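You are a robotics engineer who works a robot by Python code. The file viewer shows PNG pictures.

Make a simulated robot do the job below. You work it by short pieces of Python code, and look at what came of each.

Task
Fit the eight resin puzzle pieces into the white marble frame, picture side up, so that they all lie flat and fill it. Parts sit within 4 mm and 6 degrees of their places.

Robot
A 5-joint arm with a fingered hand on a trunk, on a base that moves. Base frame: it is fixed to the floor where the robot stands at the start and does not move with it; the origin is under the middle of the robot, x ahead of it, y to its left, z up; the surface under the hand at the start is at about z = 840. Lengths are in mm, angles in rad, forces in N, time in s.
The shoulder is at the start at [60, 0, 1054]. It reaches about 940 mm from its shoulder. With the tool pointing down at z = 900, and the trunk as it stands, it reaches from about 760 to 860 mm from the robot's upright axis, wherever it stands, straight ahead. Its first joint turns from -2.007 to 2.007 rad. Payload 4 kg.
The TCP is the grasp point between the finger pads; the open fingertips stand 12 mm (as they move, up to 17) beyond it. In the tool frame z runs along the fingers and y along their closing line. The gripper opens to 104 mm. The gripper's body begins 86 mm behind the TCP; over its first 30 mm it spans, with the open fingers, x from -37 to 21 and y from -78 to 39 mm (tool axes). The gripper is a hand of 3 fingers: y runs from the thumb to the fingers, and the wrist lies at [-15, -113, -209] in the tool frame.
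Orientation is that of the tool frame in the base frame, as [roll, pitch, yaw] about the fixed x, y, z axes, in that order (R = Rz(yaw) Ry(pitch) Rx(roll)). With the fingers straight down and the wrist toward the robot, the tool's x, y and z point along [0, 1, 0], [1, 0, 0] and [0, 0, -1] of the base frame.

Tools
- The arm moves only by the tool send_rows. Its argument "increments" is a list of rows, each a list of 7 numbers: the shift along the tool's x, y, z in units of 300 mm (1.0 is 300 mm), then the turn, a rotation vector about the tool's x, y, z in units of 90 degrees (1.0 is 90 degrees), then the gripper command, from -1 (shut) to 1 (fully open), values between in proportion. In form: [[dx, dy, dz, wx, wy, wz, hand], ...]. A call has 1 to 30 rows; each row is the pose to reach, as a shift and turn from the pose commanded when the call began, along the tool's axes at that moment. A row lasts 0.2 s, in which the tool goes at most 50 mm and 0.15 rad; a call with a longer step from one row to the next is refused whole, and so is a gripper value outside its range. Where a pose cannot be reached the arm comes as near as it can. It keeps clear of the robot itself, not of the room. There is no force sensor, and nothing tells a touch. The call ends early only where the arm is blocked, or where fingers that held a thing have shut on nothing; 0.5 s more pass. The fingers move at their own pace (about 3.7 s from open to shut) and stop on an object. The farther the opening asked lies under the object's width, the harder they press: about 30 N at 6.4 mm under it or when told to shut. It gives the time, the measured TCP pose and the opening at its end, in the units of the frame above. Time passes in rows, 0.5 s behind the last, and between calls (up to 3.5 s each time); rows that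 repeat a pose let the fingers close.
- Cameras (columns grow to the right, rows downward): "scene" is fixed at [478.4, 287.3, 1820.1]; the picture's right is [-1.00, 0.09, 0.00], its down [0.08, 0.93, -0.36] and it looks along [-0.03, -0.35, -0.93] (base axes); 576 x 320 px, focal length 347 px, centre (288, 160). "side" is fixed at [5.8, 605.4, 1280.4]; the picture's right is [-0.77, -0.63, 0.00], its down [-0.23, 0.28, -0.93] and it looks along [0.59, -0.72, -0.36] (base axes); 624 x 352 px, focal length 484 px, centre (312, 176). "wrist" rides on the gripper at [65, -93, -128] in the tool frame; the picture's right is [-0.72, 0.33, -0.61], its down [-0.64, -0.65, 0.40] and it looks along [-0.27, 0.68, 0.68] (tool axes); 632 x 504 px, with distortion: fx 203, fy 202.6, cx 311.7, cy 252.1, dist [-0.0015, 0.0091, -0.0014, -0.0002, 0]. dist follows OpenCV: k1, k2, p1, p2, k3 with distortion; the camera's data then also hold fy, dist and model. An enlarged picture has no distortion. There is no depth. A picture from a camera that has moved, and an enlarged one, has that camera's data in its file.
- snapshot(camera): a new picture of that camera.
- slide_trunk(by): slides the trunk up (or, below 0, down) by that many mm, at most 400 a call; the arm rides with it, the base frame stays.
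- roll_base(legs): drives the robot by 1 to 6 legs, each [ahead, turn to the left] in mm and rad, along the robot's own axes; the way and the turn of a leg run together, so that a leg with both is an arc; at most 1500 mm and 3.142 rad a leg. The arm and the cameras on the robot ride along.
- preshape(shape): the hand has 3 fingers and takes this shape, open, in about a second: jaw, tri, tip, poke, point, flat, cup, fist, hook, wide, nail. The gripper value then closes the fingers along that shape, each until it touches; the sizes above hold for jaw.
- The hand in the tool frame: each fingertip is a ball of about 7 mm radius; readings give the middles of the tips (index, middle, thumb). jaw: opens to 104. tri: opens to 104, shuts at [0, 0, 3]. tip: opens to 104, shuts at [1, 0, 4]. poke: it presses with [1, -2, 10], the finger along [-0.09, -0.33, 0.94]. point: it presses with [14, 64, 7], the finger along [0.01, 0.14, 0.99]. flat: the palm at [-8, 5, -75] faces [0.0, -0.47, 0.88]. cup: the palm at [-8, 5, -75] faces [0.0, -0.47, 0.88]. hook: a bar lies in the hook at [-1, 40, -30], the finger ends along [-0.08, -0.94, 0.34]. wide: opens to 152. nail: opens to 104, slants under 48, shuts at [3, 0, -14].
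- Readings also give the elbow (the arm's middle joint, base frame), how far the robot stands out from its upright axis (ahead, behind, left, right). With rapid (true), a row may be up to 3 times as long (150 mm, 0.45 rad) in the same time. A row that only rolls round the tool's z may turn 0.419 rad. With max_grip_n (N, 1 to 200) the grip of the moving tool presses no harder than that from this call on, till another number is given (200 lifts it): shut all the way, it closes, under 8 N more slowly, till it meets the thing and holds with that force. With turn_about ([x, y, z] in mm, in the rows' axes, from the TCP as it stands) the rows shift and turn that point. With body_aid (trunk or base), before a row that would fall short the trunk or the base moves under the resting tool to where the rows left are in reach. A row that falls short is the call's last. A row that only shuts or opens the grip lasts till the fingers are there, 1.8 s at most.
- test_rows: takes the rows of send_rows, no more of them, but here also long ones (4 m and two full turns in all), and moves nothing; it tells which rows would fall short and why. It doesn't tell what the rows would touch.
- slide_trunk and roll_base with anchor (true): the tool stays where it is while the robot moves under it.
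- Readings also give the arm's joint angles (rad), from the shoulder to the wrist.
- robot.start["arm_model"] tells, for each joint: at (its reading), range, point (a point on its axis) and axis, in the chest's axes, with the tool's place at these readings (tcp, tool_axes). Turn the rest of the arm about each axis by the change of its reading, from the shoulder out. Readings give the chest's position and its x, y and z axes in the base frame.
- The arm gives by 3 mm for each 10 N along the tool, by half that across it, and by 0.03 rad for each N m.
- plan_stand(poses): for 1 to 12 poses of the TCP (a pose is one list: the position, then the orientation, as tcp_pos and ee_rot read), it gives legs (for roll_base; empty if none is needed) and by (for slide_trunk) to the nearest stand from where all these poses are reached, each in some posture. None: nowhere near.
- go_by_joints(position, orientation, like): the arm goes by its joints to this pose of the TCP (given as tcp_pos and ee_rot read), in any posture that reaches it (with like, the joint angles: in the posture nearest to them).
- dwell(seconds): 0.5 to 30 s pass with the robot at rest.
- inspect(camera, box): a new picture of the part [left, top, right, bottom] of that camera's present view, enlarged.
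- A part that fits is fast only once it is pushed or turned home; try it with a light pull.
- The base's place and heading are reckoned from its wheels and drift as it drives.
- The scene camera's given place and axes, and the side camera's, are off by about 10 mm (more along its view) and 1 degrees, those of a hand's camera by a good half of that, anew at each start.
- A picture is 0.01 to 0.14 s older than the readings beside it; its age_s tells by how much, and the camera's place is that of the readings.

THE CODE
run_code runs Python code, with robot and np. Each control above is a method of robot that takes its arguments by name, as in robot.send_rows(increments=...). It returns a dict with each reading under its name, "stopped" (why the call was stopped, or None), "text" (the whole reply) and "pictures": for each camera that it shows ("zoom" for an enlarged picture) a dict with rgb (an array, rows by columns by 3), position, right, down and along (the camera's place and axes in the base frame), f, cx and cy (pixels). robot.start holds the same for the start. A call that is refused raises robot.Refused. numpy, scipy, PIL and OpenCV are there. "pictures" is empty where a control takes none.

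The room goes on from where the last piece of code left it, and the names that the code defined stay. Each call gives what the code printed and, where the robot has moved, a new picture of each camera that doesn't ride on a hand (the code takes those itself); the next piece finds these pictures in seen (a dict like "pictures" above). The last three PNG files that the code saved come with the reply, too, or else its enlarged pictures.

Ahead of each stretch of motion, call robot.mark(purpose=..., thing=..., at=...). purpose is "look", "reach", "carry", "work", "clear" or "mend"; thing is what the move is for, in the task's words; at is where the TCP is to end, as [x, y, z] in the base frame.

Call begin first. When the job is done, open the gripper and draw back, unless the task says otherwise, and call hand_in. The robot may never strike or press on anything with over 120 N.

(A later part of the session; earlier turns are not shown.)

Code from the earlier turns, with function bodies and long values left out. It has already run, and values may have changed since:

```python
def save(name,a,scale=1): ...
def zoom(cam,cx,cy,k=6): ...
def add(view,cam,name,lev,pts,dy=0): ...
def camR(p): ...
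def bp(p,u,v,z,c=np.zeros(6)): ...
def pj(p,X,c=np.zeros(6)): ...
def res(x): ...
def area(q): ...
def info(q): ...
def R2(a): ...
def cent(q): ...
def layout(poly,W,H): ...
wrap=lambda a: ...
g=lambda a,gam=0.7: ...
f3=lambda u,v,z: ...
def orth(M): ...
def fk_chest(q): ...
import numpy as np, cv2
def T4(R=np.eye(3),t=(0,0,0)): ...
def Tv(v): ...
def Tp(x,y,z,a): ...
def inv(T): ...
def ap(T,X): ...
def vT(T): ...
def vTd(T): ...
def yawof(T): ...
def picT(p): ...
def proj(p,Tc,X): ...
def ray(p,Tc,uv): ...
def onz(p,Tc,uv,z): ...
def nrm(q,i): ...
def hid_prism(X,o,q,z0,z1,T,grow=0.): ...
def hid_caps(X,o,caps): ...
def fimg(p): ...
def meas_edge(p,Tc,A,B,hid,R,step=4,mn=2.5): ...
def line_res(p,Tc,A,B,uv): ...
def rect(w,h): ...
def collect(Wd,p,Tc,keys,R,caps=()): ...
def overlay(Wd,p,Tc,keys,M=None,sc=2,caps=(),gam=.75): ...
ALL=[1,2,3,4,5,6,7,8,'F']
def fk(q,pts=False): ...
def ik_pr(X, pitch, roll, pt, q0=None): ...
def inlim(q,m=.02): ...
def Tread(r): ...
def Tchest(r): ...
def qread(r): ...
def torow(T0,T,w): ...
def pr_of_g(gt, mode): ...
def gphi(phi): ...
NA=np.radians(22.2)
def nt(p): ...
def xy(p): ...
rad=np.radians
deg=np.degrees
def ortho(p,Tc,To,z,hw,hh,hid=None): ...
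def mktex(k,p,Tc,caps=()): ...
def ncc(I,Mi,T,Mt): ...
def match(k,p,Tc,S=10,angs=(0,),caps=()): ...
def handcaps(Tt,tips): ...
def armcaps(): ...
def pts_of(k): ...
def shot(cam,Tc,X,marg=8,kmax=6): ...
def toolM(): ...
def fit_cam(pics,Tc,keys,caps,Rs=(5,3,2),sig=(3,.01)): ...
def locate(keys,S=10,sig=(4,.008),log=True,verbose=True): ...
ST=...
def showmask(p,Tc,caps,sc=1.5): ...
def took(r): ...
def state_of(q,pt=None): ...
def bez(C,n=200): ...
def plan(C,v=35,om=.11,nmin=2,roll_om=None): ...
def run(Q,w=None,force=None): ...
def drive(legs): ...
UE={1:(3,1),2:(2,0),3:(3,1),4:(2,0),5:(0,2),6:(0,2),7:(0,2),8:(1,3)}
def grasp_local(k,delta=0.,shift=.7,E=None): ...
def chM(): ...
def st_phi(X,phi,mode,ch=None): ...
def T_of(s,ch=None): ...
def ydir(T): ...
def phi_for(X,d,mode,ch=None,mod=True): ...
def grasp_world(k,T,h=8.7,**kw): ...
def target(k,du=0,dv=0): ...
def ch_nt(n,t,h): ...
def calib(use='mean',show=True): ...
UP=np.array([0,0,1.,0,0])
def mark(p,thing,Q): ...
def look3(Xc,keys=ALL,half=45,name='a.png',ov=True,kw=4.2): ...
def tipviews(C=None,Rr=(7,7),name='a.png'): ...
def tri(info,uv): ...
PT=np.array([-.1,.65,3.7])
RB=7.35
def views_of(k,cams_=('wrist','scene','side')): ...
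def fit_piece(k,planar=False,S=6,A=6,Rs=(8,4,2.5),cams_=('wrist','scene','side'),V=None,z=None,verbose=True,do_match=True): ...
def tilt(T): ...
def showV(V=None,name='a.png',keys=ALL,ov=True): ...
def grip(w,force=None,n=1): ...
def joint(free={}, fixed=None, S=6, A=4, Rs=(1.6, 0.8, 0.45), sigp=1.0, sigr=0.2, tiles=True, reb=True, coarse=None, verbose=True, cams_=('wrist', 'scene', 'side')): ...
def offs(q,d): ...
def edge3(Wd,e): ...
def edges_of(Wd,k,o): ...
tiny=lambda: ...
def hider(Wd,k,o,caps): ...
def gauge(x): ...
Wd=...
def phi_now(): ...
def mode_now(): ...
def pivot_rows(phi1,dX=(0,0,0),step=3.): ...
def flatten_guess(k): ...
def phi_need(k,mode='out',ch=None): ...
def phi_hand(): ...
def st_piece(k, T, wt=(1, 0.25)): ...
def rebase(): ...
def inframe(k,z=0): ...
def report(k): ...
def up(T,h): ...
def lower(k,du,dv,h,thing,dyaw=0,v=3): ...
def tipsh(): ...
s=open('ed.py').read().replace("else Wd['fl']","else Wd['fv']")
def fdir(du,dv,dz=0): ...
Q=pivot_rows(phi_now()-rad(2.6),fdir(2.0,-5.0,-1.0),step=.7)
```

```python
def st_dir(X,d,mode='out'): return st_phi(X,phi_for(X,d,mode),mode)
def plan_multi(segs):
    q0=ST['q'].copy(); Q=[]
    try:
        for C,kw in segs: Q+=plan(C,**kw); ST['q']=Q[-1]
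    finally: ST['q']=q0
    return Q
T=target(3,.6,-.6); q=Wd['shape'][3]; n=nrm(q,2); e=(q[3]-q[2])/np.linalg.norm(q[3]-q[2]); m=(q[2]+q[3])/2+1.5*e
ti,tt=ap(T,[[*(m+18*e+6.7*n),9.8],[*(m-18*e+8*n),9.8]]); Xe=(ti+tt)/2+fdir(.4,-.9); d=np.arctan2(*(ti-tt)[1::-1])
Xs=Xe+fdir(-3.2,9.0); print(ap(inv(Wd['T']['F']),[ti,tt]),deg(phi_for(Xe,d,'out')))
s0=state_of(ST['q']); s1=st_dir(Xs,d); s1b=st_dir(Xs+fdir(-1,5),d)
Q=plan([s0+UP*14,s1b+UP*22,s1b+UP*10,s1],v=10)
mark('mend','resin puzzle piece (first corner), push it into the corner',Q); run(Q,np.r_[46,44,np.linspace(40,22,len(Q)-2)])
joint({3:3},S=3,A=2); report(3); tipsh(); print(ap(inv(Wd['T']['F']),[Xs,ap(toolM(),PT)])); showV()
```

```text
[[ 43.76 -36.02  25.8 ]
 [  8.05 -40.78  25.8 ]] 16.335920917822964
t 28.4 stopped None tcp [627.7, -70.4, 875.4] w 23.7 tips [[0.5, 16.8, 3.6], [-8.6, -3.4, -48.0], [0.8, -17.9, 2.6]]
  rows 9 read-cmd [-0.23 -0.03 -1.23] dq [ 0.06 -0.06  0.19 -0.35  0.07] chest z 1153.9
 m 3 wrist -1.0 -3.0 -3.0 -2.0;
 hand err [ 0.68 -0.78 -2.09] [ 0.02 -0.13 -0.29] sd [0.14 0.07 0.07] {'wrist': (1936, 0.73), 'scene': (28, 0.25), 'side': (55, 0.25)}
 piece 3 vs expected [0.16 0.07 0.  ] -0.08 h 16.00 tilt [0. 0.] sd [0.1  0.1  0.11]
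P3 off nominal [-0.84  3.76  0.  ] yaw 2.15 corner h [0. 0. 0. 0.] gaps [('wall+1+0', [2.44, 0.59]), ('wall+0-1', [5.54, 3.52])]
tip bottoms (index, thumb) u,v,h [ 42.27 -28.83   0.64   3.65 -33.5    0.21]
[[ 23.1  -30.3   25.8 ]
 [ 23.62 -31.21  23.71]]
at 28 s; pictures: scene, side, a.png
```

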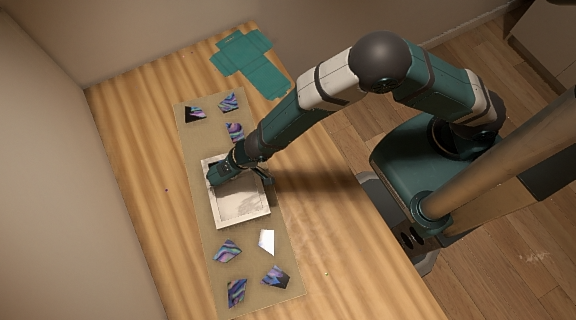

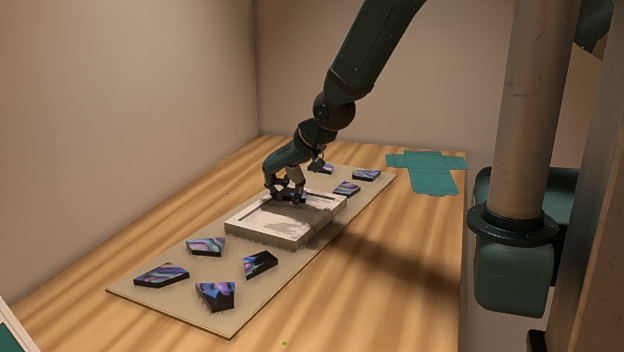

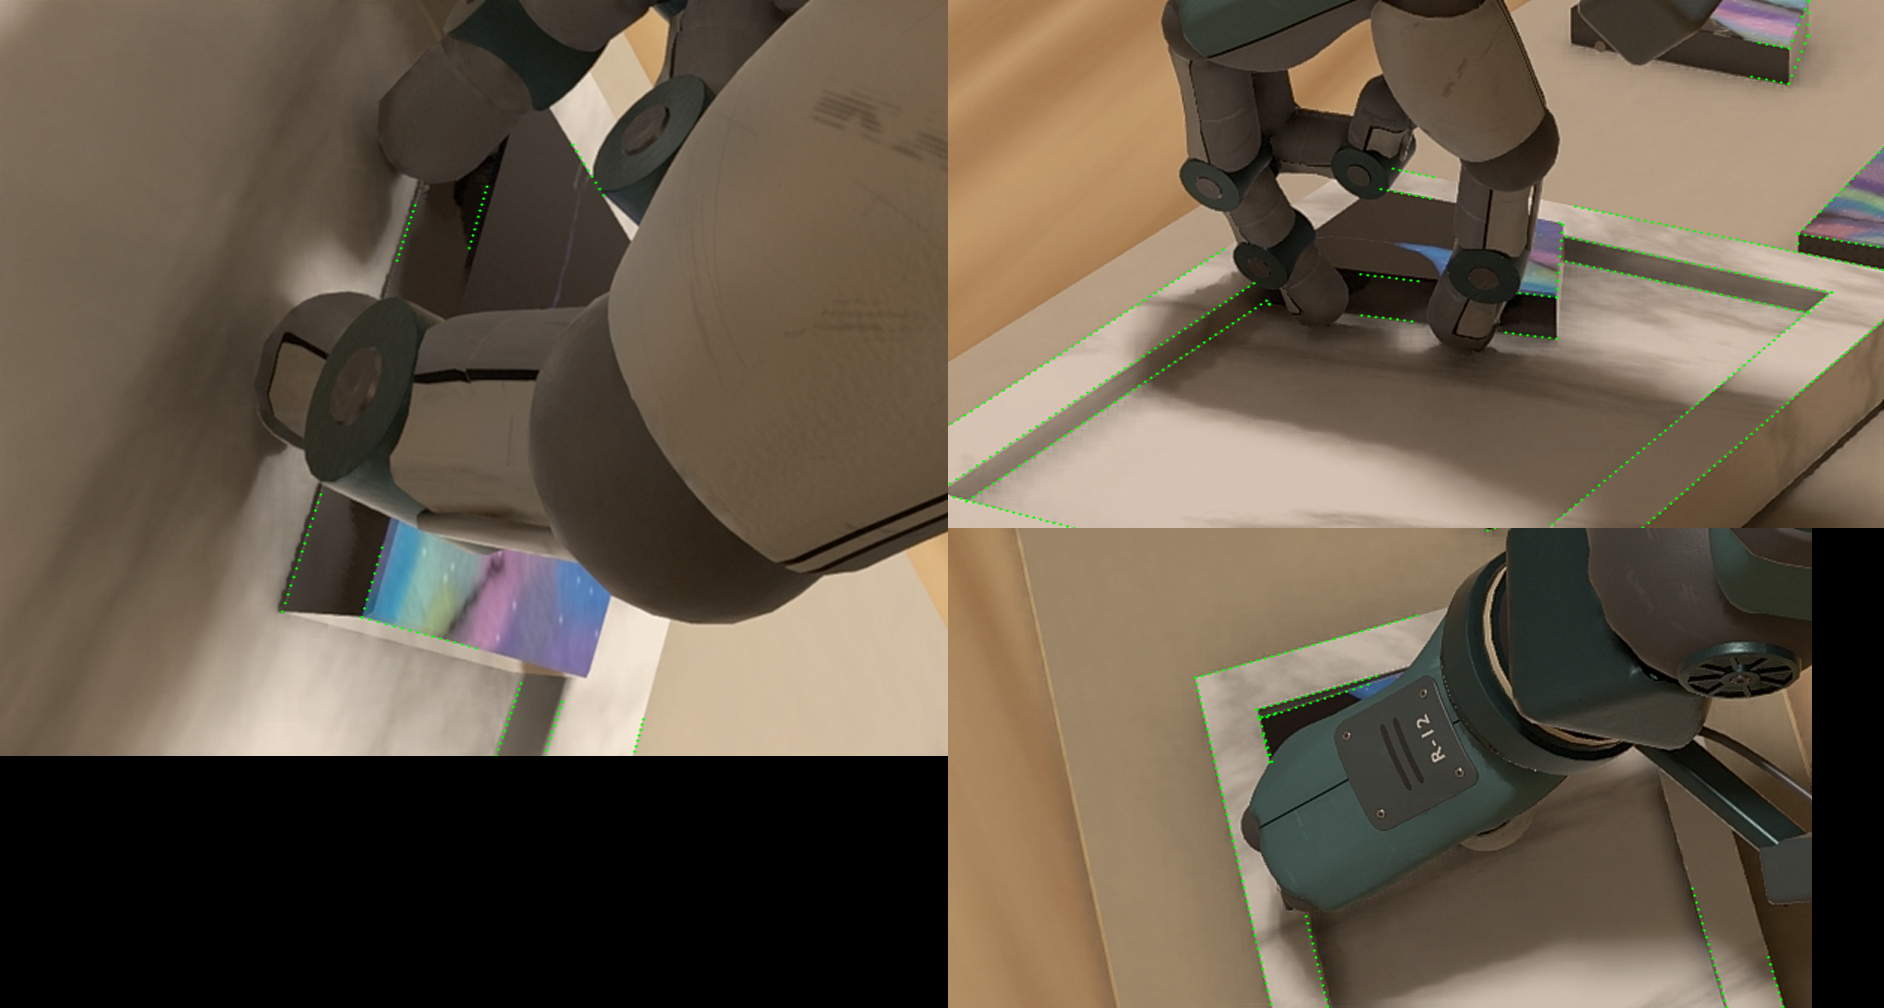

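```python
joint({3:3},S=0,verbose=False)
s0=state_of(ST['q']); s1=st_dir(Xe-[0,0,.7],d)
Q=plan([s0+UP*1.5,s1],v=3)
mark('work','resin puzzle piece (first corner), push it into the corner',Q); run(Q)
Wd['T'][3]=target(3,.3,-.3)
joint({3:3},S=0); report(3); tipsh(); showV()
```

```text
t 29.5 stopped None tcp [630.4, -77.1, 875.7] w 22.7 tips [[0.7, 17.0, 4.0], [-8.8, -4.4, -47.5], [0.1, -18.4, 2.2]]
  rows 5 read-cmd [-1.6   0.6  -2.35] dq [0.03 0.06 0.11 0.07 0.06] chest z 1153.9

 hand err [-1.04  0.85 -0.94] [0.02 0.19 0.07] sd [0.04 0.05 0.03] {'wrist': (2522, 0.36), 'scene': (24, 0.06), 'side': (62, 0.15)}
 piece 3 vs expected [-0.77 -0.24  0.  ] -0.3 h 16.00 tilt [0. 0.] sd [0.08 0.09 0.09]
P3 off nominal [-0.51 -0.39  0.  ] yaw -0.30 corner h [0. 0. 0. 0.] gaps [('wall+1+0', [0.95, 1.24]), ('wall+0-1', [0.14, 0.31])]
tip bottoms (index, thumb) u,v,h [ 43.58 -35.84   1.     5.99 -40.61   0.77]
at 30 s; pictures: scene, side, a.png
```

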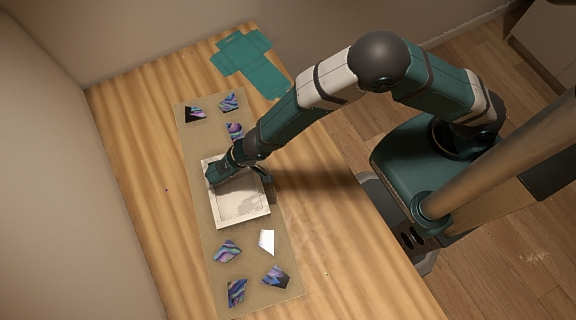

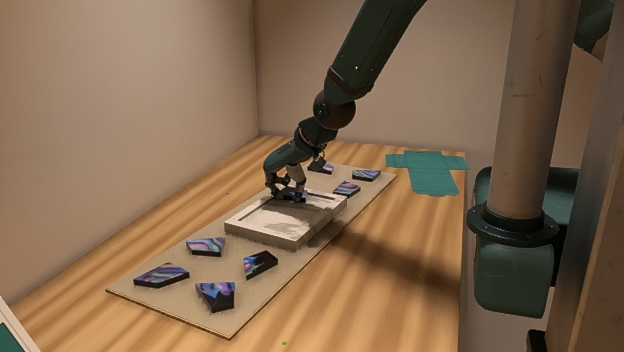

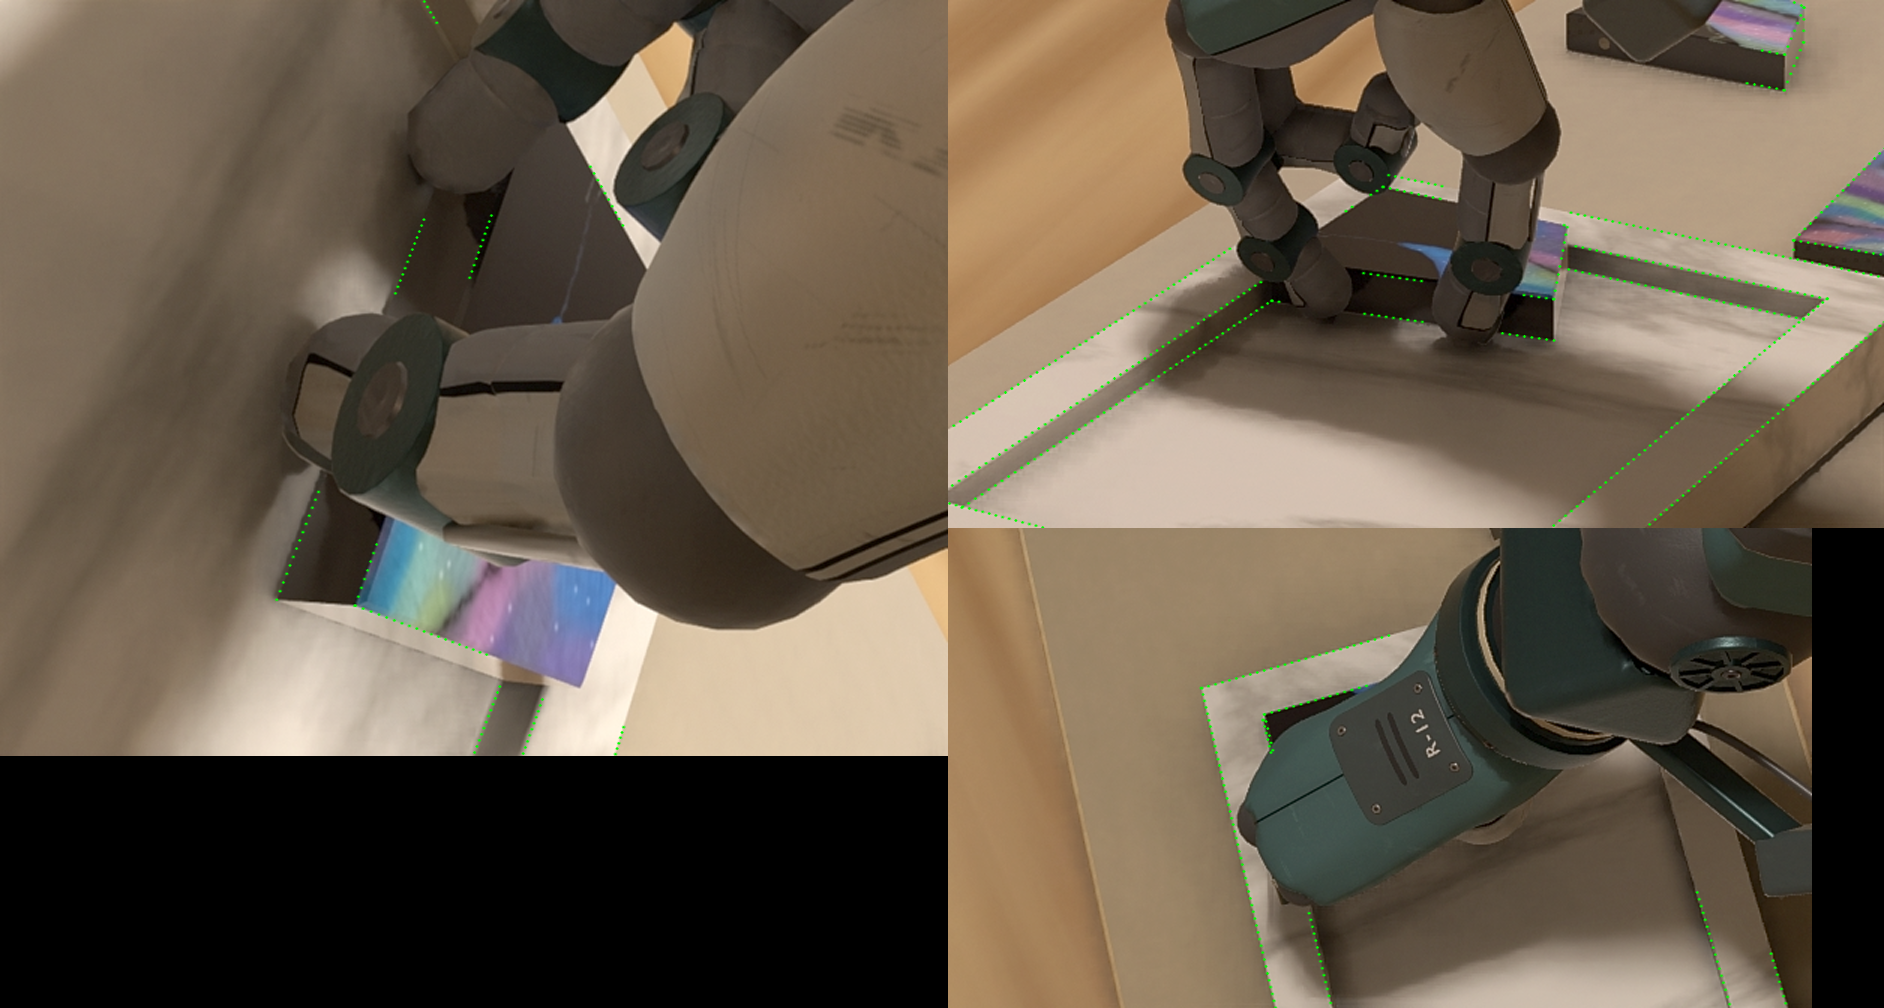

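```python
PLACED=[3]
ch1=ch_nt(0,-470,-50)
Xg,d,w,mg=grasp_world(7,Wd['T'][7],shift=2.5); Xp,dp,_,_=grasp_world(7,target(7),shift=2.5)
ph=phi_for(Xg,d,'out',ch1); s=st_phi(Xg,ph,'out',ch1); q=ik_pr(s[:3],s[3],s[4],PT); print(deg(ph),deg(q),w,mg,deg(phi_for(Xp,dp,'out',ch1)),'cam h',(ch1@fk(q)@ST['X'])[2,3]-Wd['zm'],nt((ch1@fk(q)@ST['X'])[:3,3]))
print(robot.test_rows(increments=[torow(fk(ST['q']),fk(q),70)])['text'])
s0=state_of(ST['q']); back=np.r_[chM()[:3,:3].T@fdir(0,1),0,0]
s1=np.r_[60+620*np.cos(rad(85)),620*np.sin(rad(85)),s[2]+85,pr_of_g(gphi(rad(15)),'out')]
Q=plan([s0+back*18+UP*45,s0+back*30+UP*80,s1],v=35)
mark('clear','resin puzzle piece (first corner)',Q); run(Q,np.r_[22,22,np.linspace(30,72,len(Q)-2)])
joint({3:3},S=0,cams_=('scene','side'),reb=False); report(3)
print('base nt',nt(chM()[:3,3]),deg(yawof(chM())-NA)); showV()
```

```text
39.46841862284145 [-91.27  72.2   55.92  -0.05 -53.83] 56.24972666358691 12.84224016171983 -14.535567883819855 cam h 62.7586783649582 [513.57 -71.26]
every row is in reach
fingertips at the last pose, as now bent (base frame): [[773.0, 268.0, 856.0], [740.0, 259.0, 901.0], [756.0, 235.0, 857.0]]
t 31.9 stopped None tcp [611.4, 134.1, 945.9] w 70.6 tips [[-0.8, 43.1, 3.8], [-8.8, -4.4, -47.5], [-0.2, -43.0, 2.6]]
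  rows 10 read-cmd [-0.8  -1.14 -1.71] dq [ 0.09  0.03  0.33 -0.42  0.1 ] chest z 1153.9

 hand err [0. 0. 0.] [0. 0. 0.] sd [1. 1. 1.] {'scene': (140, 0.1), 'side': (156, 0.16)}
 piece 3 vs expected [0.31 0.59 0.  ] -0.93 h 16.00 tilt [0. 0.] sd [0.07 0.09 0.11]
P3 off nominal [-0.09  0.12  0.  ] yaw -1.23 corner h [0. 0. 0. 0.] gaps [('wall+1+0', [0.11, 1.2]), ('wall+0-1', [0.18, 1.18])]
base nt [-1.87  7.46] -89.13527418494537
at 32 s; pictures: scene, side, a.png
```

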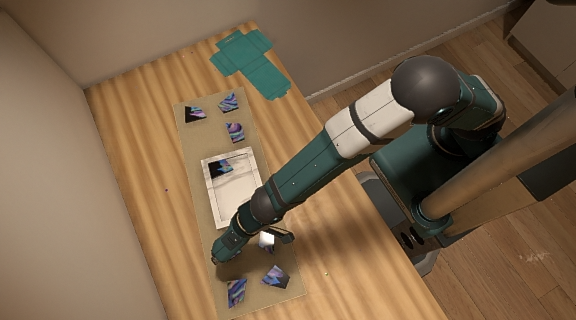

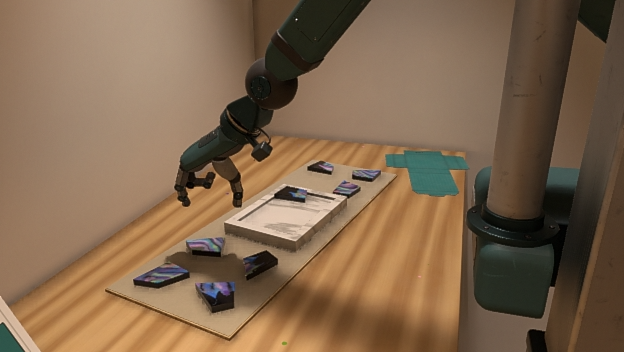

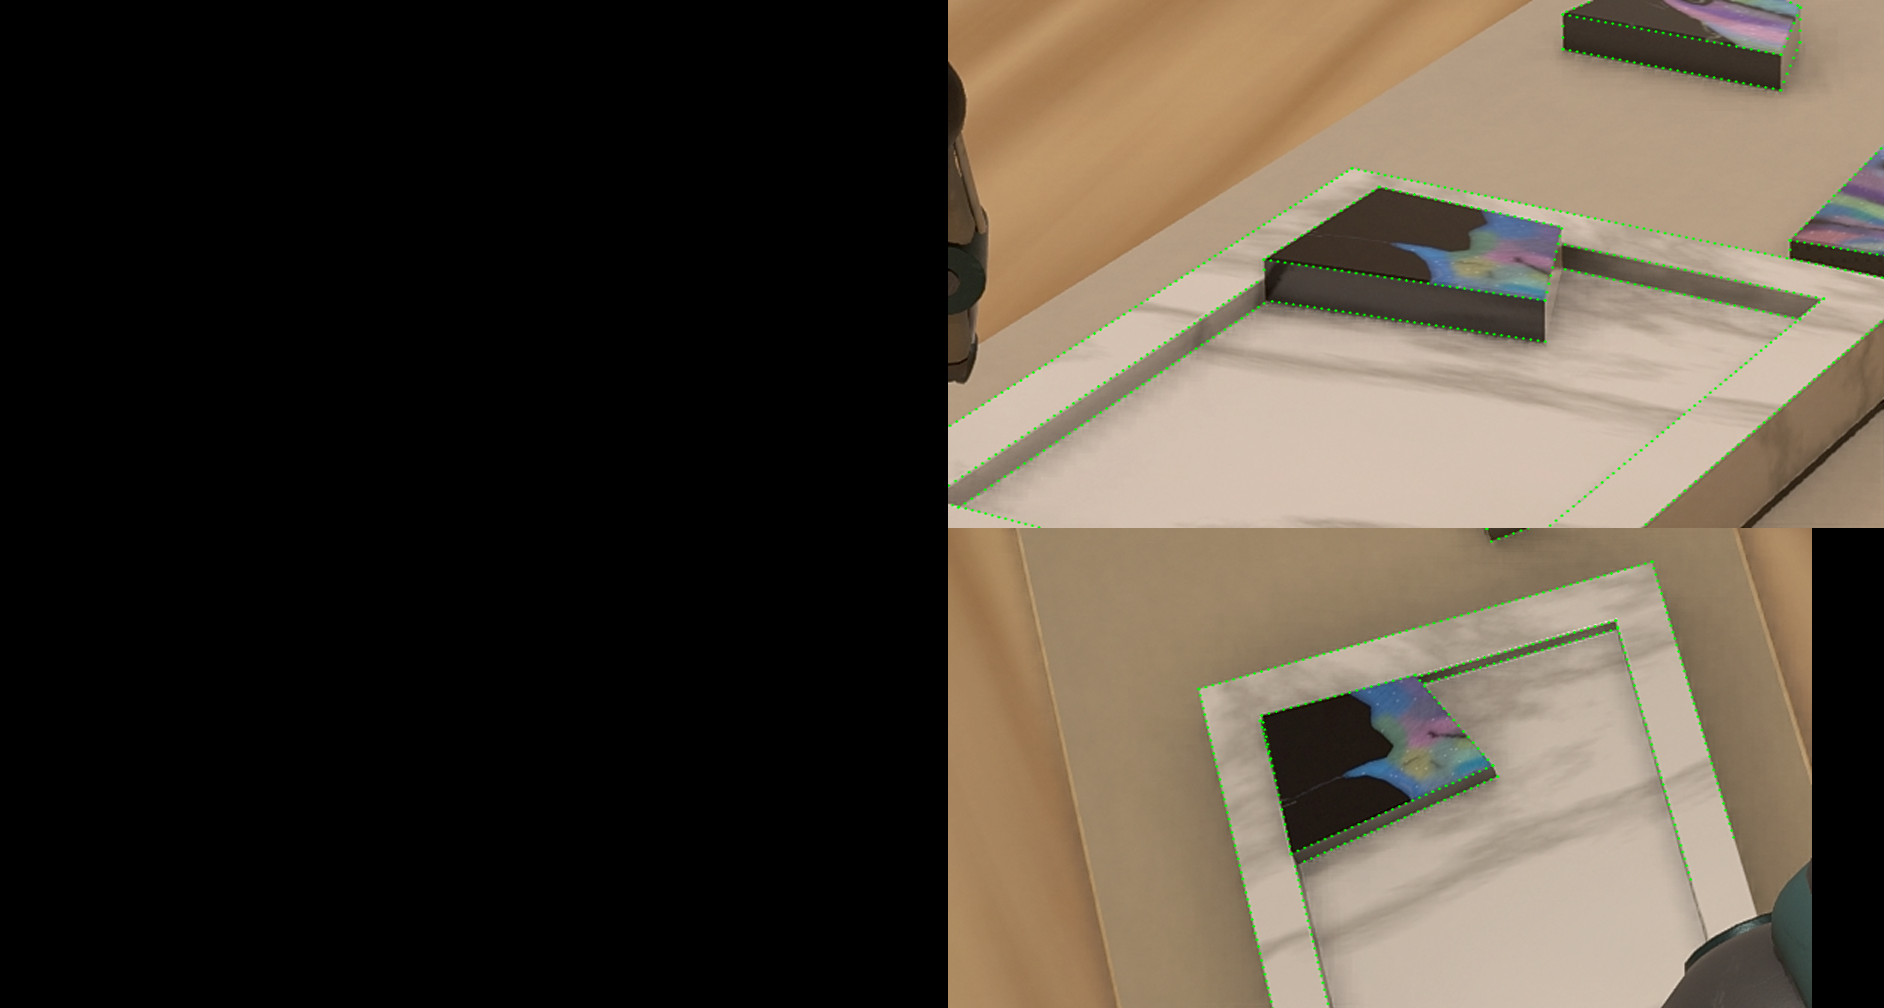

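```python
def legs_end(legs,ch=None):
    T=(ST['ch'] if ch is None else ch).copy()
    for d,a in legs: T=T@(Tp(d,0,0,0) if abs(a)<1e-6 else Tp(d*np.sin(a)/a,d*(1-np.cos(a))/a,0,a))
    return T
def go(legs,purpose,thing):
    robot.mark(purpose=purpose,thing=thing,at=[float(a) for a in (legs_end(legs)@fk(ST['q']))[:3,3].round()]); r=drive(legs)
    print('base nt',nt(chM()[:3,3]),deg(yawof(chM())-NA)); return r
legs=[[472,-.02],[0,rad(40.3)]]; E=legs_end(legs,chM()); print(nt(E[:3,3]),deg(yawof(E)-NA))
r=go(legs,'reach','resin puzzle piece (second corner)')
joint({},coarse=[5,6,'F'],sigp=3,sigr=(.2,.2,1.5),Rs=(3,2,1.2,.7,.4)); print('base nt',nt(chM()[:3,3]),deg(yawof(chM())-NA))
def showW(name='a.png'):
    p=zoom('wrist',200,252,1.3); save(name,overlay(Wd,p,ST['Tc'],ALL,sc=2,caps=handcaps(toolM(),ST['r']['fingertips'])))
showW()
```

```text
[   0.54 -464.52] -49.981189775207014
t 36.9 stopped None tcp [560.7, 57.8, 945.5] w 70.7 tips [[-0.8, 43.1, 3.8], [-8.8, -4.4, -47.5], [-0.2, -43.0, 2.6]]
  base [184.6, -440.0, -0.474] chest [180.7, -439.7, 1153.8] heading -26.95 read-cmd [-0.44 -0.95 -1.71]
base nt [   1.45 -468.45] -48.89565150551345
 m 5 0.99 -4.0 3.0; m 6 0.98 -4.5 2.5; m F 0.31 16.0 3.5;
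 hand err [ 4.73 -1.86 -0.7 ] [-0.09  0.02 -0.16] sd [0.08 0.09 0.07] {'wrist': (1522, 0.19), 'scene': (0, 0.0), 'side': (0, 0.0)}
base nt [   4.21 -470.41] -49.06021546659068
Traceback (most recent call last):
  File "code39", line 14, in <module>
    showW()
    ~~~~~^^
  File "code39", line 13, in showW
    p=zoom('wrist',200,252,1.3); save(name,overlay(Wd,p,ST['Tc'],ALL,sc=2,caps=handcaps(toolM(),ST['r']['fingertips'])))
  File "code2", line 11, in zoom
    r=robot.inspect(camera=cam,box=[cx-w/2,cy-h/2,cx+w/2,cy+h/2])
Refused: -43.076923076923066 is not a number from 0 to 632
at 37 s; pictures: scene, side, 312_zoom.png, 313_zoom.png, 314_zoom.png
```

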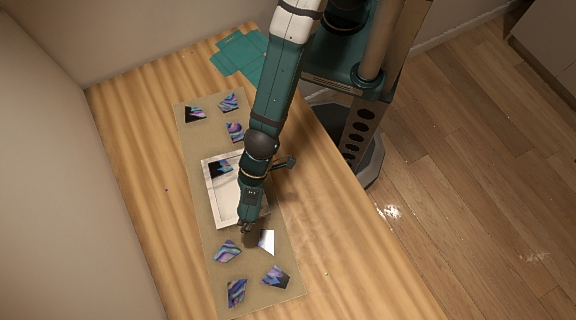

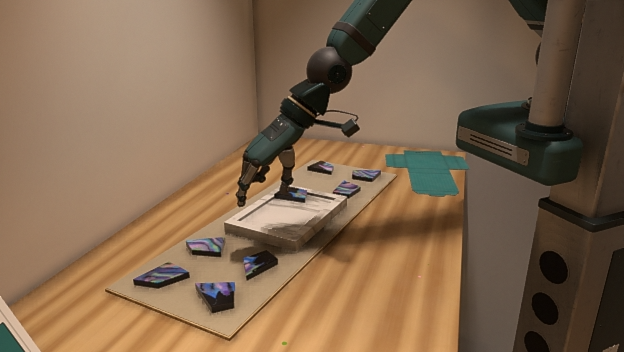

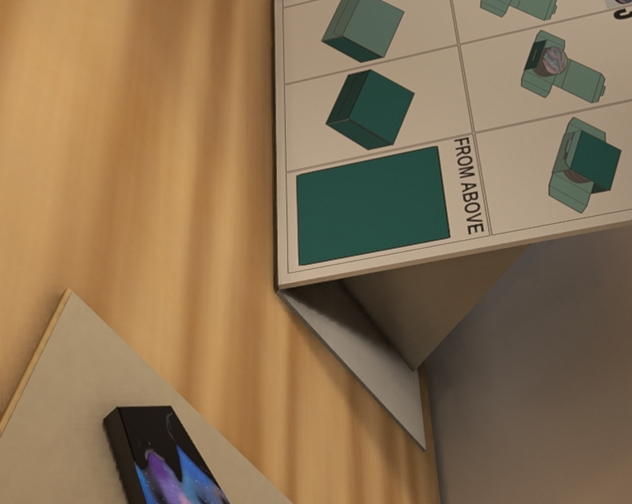

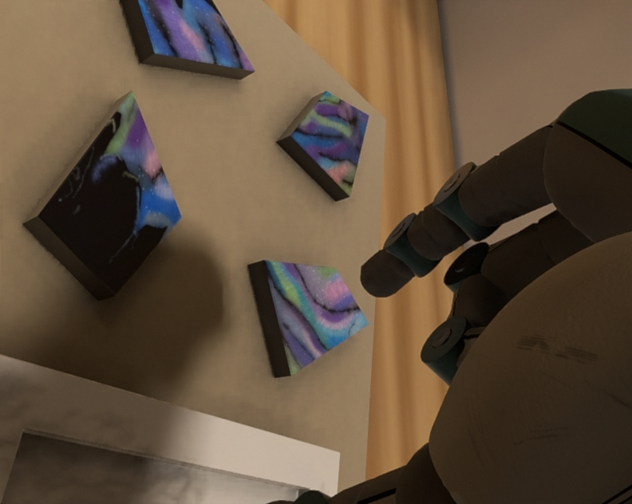

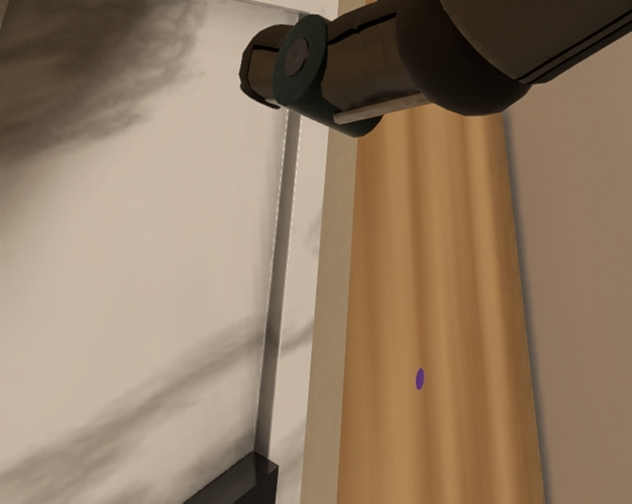

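```python
def showW(name='a.png'):
    p=zoom('wrist',250,252,1.3); save(name,overlay(Wd,p,ST['Tc'],ALL,sc=2,caps=handcaps(toolM(),ST['r']['fingertips'])))
HE=[]
_rebase=rebase
def rebase():
    P_=ST['B']@ST['cmd']; HE.append(dict(id=ST['id'],q=ST['q'].copy(),Tt=ST['Tt'].copy(),stand=ST['stand'],err=ap(ST['Tt'],PT)-ap(P_,PT),qr=qread(ST['r']))); _rebase()
QLOG=[]; _run=run
def run(Q,w=None,force=None):
    QLOG.append((ST['id']+1,[ST['q'].copy()]+[q.copy() for q in Q])); return _run(Q,w,force)
N7='resin puzzle piece (second corner)'
Xg,d,w,mg=grasp_world(7,Wd['T'][7],shift=2.5,h=8.7); sg=st_dir(Xg,d); s0=state_of(ST['q']); print(deg(phi_for(Xg,d,'out')),w)
Q=plan([sg+UP*75,sg+UP*20],v=30)
mark('reach',N7,Q); run(Q,w+11)
joint({7:3},S=5,A=2); showV()
```

```text
39.12386494018117 56.24972666358691
t 39.6 stopped None tcp [608.1, 236.0, 879.9] w 67.6 tips [[0.7, 41.3, 4.3], [-8.8, -4.4, -47.5], [0.6, -41.7, 3.2]]
  rows 11 read-cmd [ 1.79 -2.83 -2.67] dq [ 0.01  0.11  0.14 -0.03 -0.07] chest z 1153.8
 m 7 wrist 0.63 -0.5 1.0 1.0;
 hand err [ 0.25 -1.47  0.  ] [-0.13  0.08 -0.15] sd [0.03 0.04 0.04] {'wrist': (1654, 0.21), 'scene': (80, 0.13), 'side': (207, 0.18)}
 piece 7 vs expected [ 0.01 -0.03  0.  ] -0.03 h 0.00 tilt [0. 0.] sd [0.06 0.05 0.07]
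at 40 s; pictures: scene, side, a.png
```

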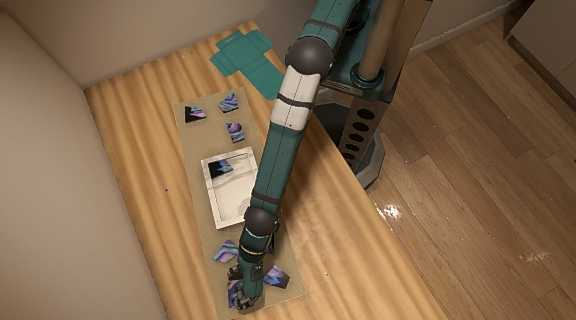

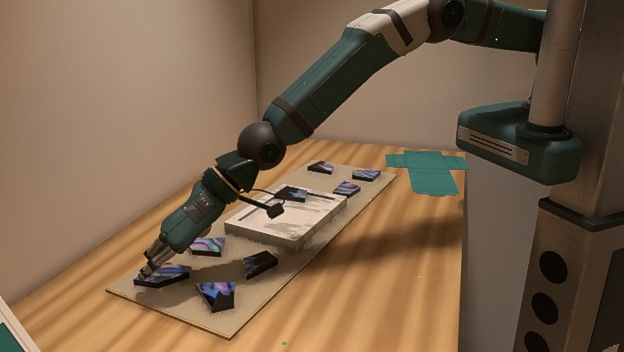

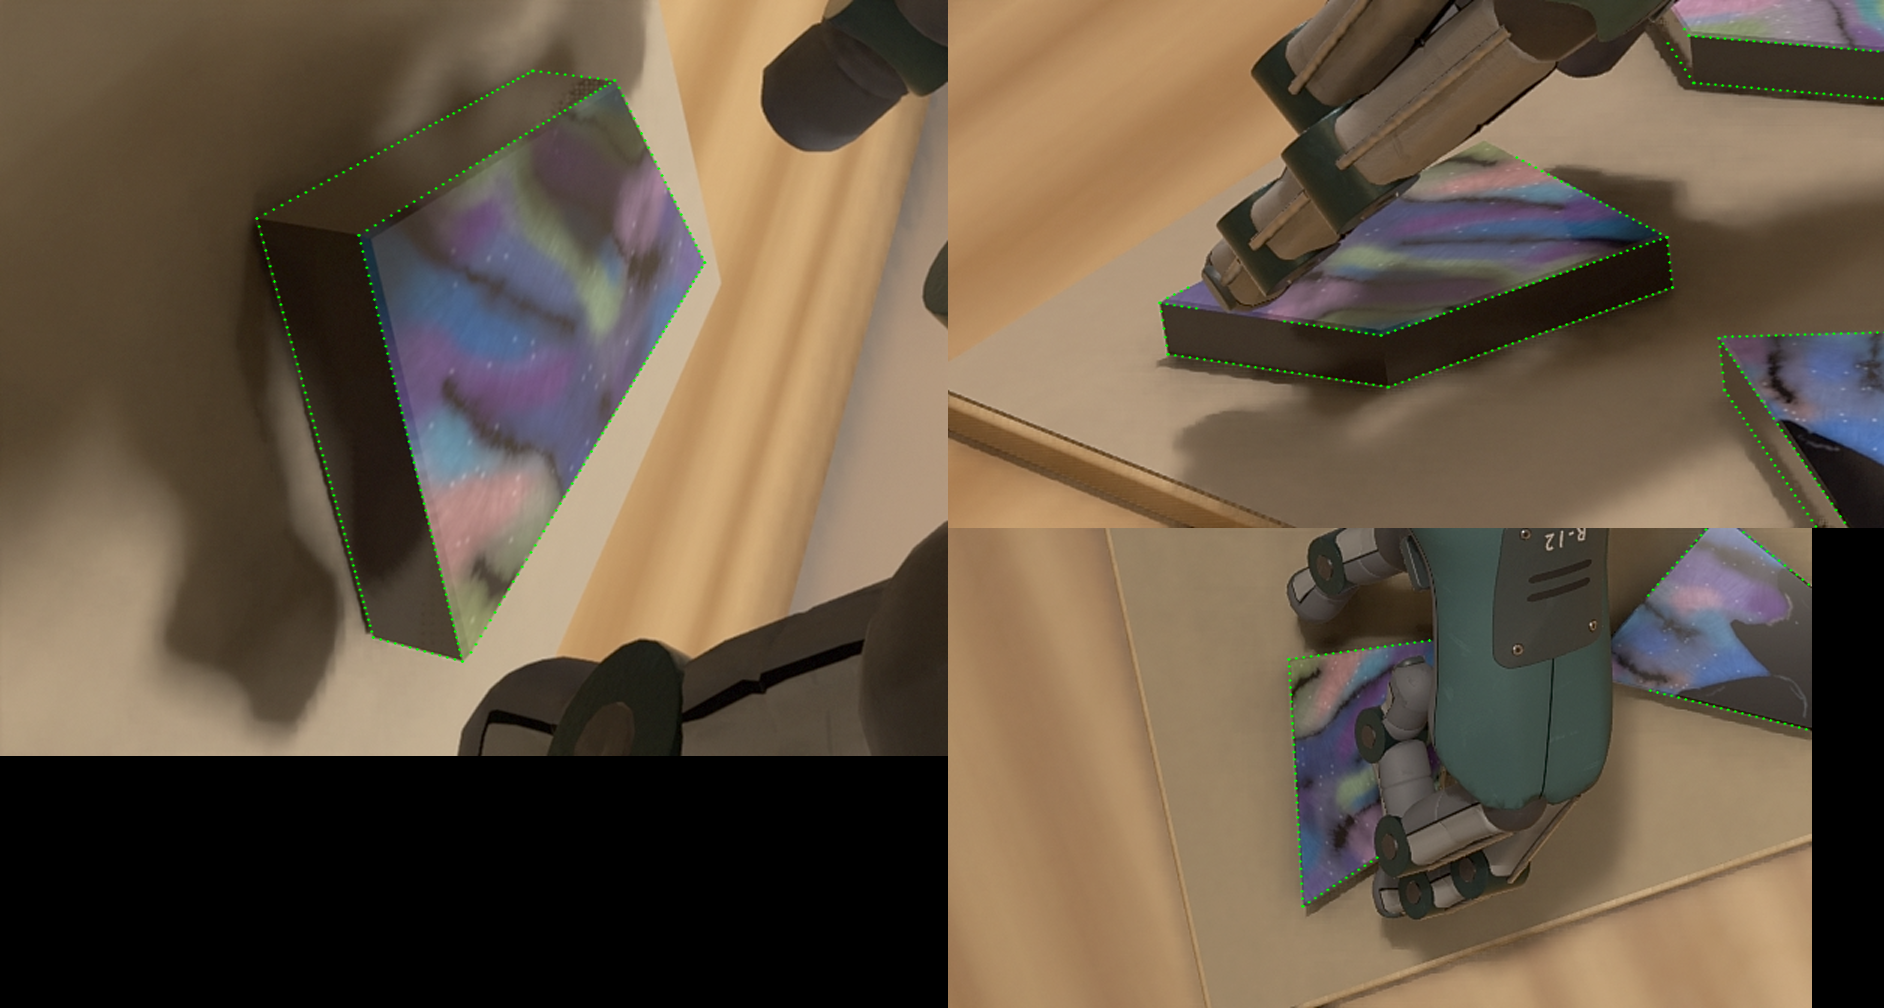

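```python
def wedge(k):
    q=Wd['shape'][k]; i,j=UE[k]; n1,n2=nrm(q,i),nrm(q,j); wd=-(n1+n2); sn=np.linalg.norm(wd)/2; wd/=2*sn; P_=inv(Wd['T'][k])@toolM(); p=ap(P_,PT); b=n2-n1
    print('contact line toward wide end of COM %.2f'%((p[:2]-cent(q))@wd+RB*sn),'height %.2f'%p[2],'along %.2f'%((p[:2]-sum(grasp_local(k)[:2])/2)@P_[:2,1]),'off bisector %.1f'%deg(wrap(2*(ydir(P_)-np.arctan2(b[1],b[0])))/2))
sg=st_dir(Xg,d); Q=plan([sg+UP*12,sg],v=7)
mark('reach',N7,Q); run(Q)
joint({7:3},S=0); wedge(7); TI=tipviews(Rr=(6.7,8))
```

```text
t 41.1 stopped None tcp [606.8, 238.1, 859.3] w 67.6 tips [[0.7, 41.3, 4.3], [-8.8, -4.4, -47.5], [0.6, -41.7, 3.2]]
  rows 5 read-cmd [ 0.74 -2.19 -3.27] dq [ 0.02  0.27 -0.14  0.18  0.11] chest z 1153.8

 hand err [-0.74  0.74 -0.71] [-0.08  0.28 -0.05] sd [0.03 0.05 0.04] {'wrist': (1559, 0.21), 'scene': (84, 0.18), 'side': (145, 0.19)}
 piece 7 vs expected [0.   0.02 0.  ] 0.05 h 0.00 tilt [0. 0.] sd [0.06 0.06 0.06]
contact line toward wide end of COM 1.95 height 7.99 along 0.91 off bisector -0.1
at 41 s; pictures: scene, side, a.png
```

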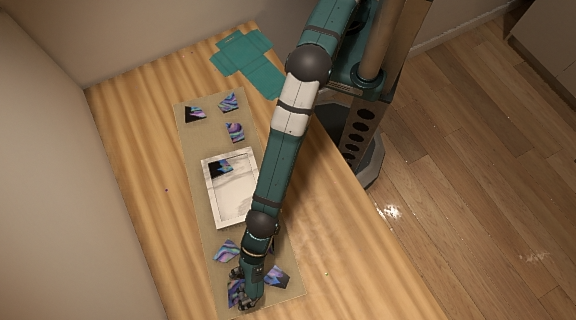

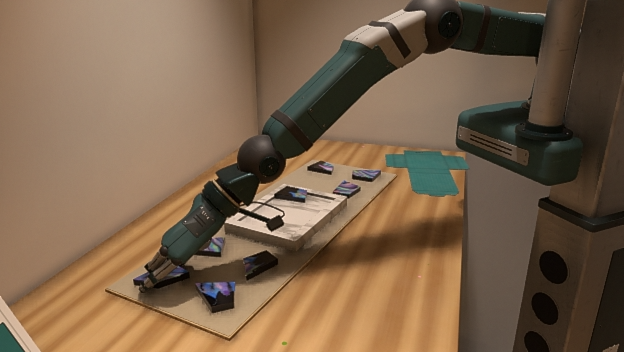

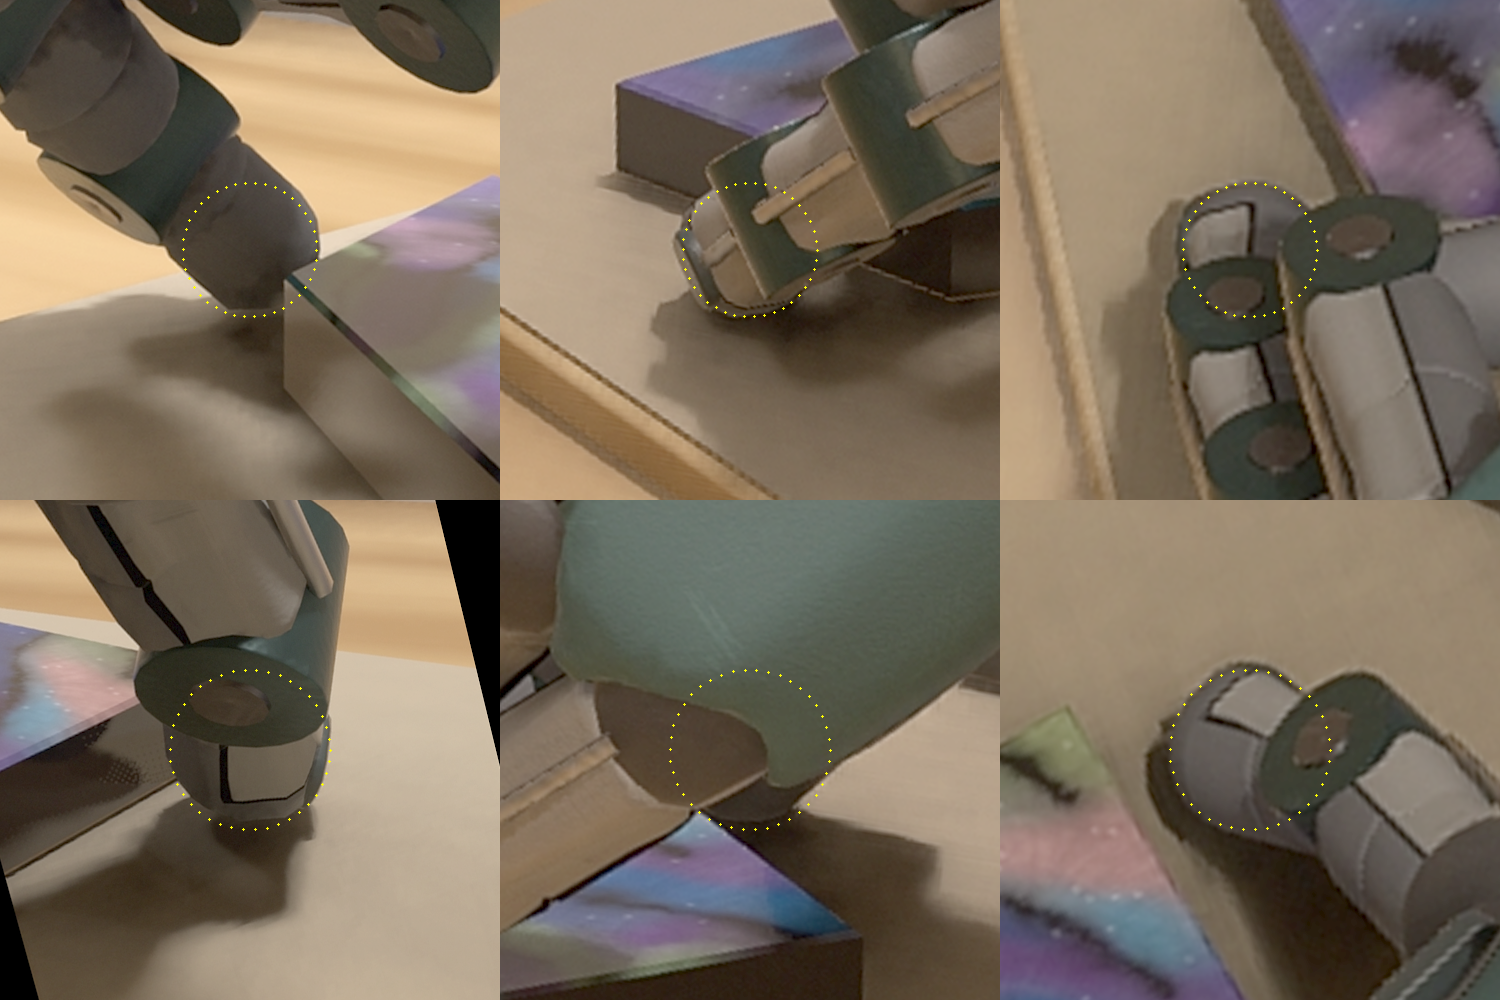

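```python
r=grip(0,6); ST['held']=7; ST['G']=inv(toolM())@Wd['T'][7]
joint({7:6},S=0); wedge(7)
Q=pivot_rows(rad(12),[0,0,.3])
mark('carry',N7+', turned on the mat',Q); run(Q)
flatten_guess(7); joint({7:6},A=8,S=8); wedge(7); showV(); print('need',deg(phi_need(7)),'have',deg(phi_hand()))
```

```text
t 42.6 stopped None tcp [606.8, 238.1, 859.4] w 51.6 tips [[-0.1, 31.5, 4.5], [-9.7, -3.5, -52.0], [0.5, -33.9, 2.7]]
  rows 1 read-cmd [ 0.74 -2.19 -3.17] dq [ 0.02  0.27 -0.14  0.18  0.11] chest z 1153.8

 hand err [-0.    0.04  0.1 ] [-0.09  0.28 -0.01] sd [0.04 0.06 0.05] {'wrist': (1504, 0.19), 'scene': (69, 0.12), 'side': (159, 0.13)}
 piece 7 vs expected [-0.05 -0.14  0.01] -0.04 h 0.01 tilt [0.06 0.  ] sd [0.08 0.07 0.06 0.07 0.1  0.07]
 pinch in piece [0.22 0.48 8.08] phi in hand 39.03
contact line toward wide end of COM 2.02 height 8.08 along 1.07 off bisector -0.0
t 45.2 stopped None tcp [608.3, 238.5, 860.5] w 51.0 tips [[-0.1, 31.5, 4.5], [-9.7, -2.8, -57.7], [0.5, -33.9, 2.7]]
  rows 11 read-cmd [ 1.03 -2.55 -3.16] dq [ 0.06 -0.16  0.78 -0.65 -0.03] chest z 1153.8
 m 7 wrist 0.34 -0.5 -0.5 -1.0;
 hand err [ 0.07 -0.02  0.44] [ 0.09 -0.01  0.1 ] sd [0.04 0.03 0.09] {'wrist': (1021, 0.24), 'scene': (15, 0.24), 'side': (162, 0.1)}
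 piece 7 vs expected [ 0.58 -0.01  0.9 ] 1.06 h 1.21 tilt [ 3.37 -0.58] sd [0.09 0.1  0.08 0.08 0.07 0.06]
 pinch in piece [-0.68  0.23  7.59] phi in hand 15.37
contact line toward wide end of COM 1.09 height 7.59 along 1.04 off bisector -1.0
need -15.483662008947043 have 15.368535003737705
at 45 s; pictures: scene, side, a.png
```

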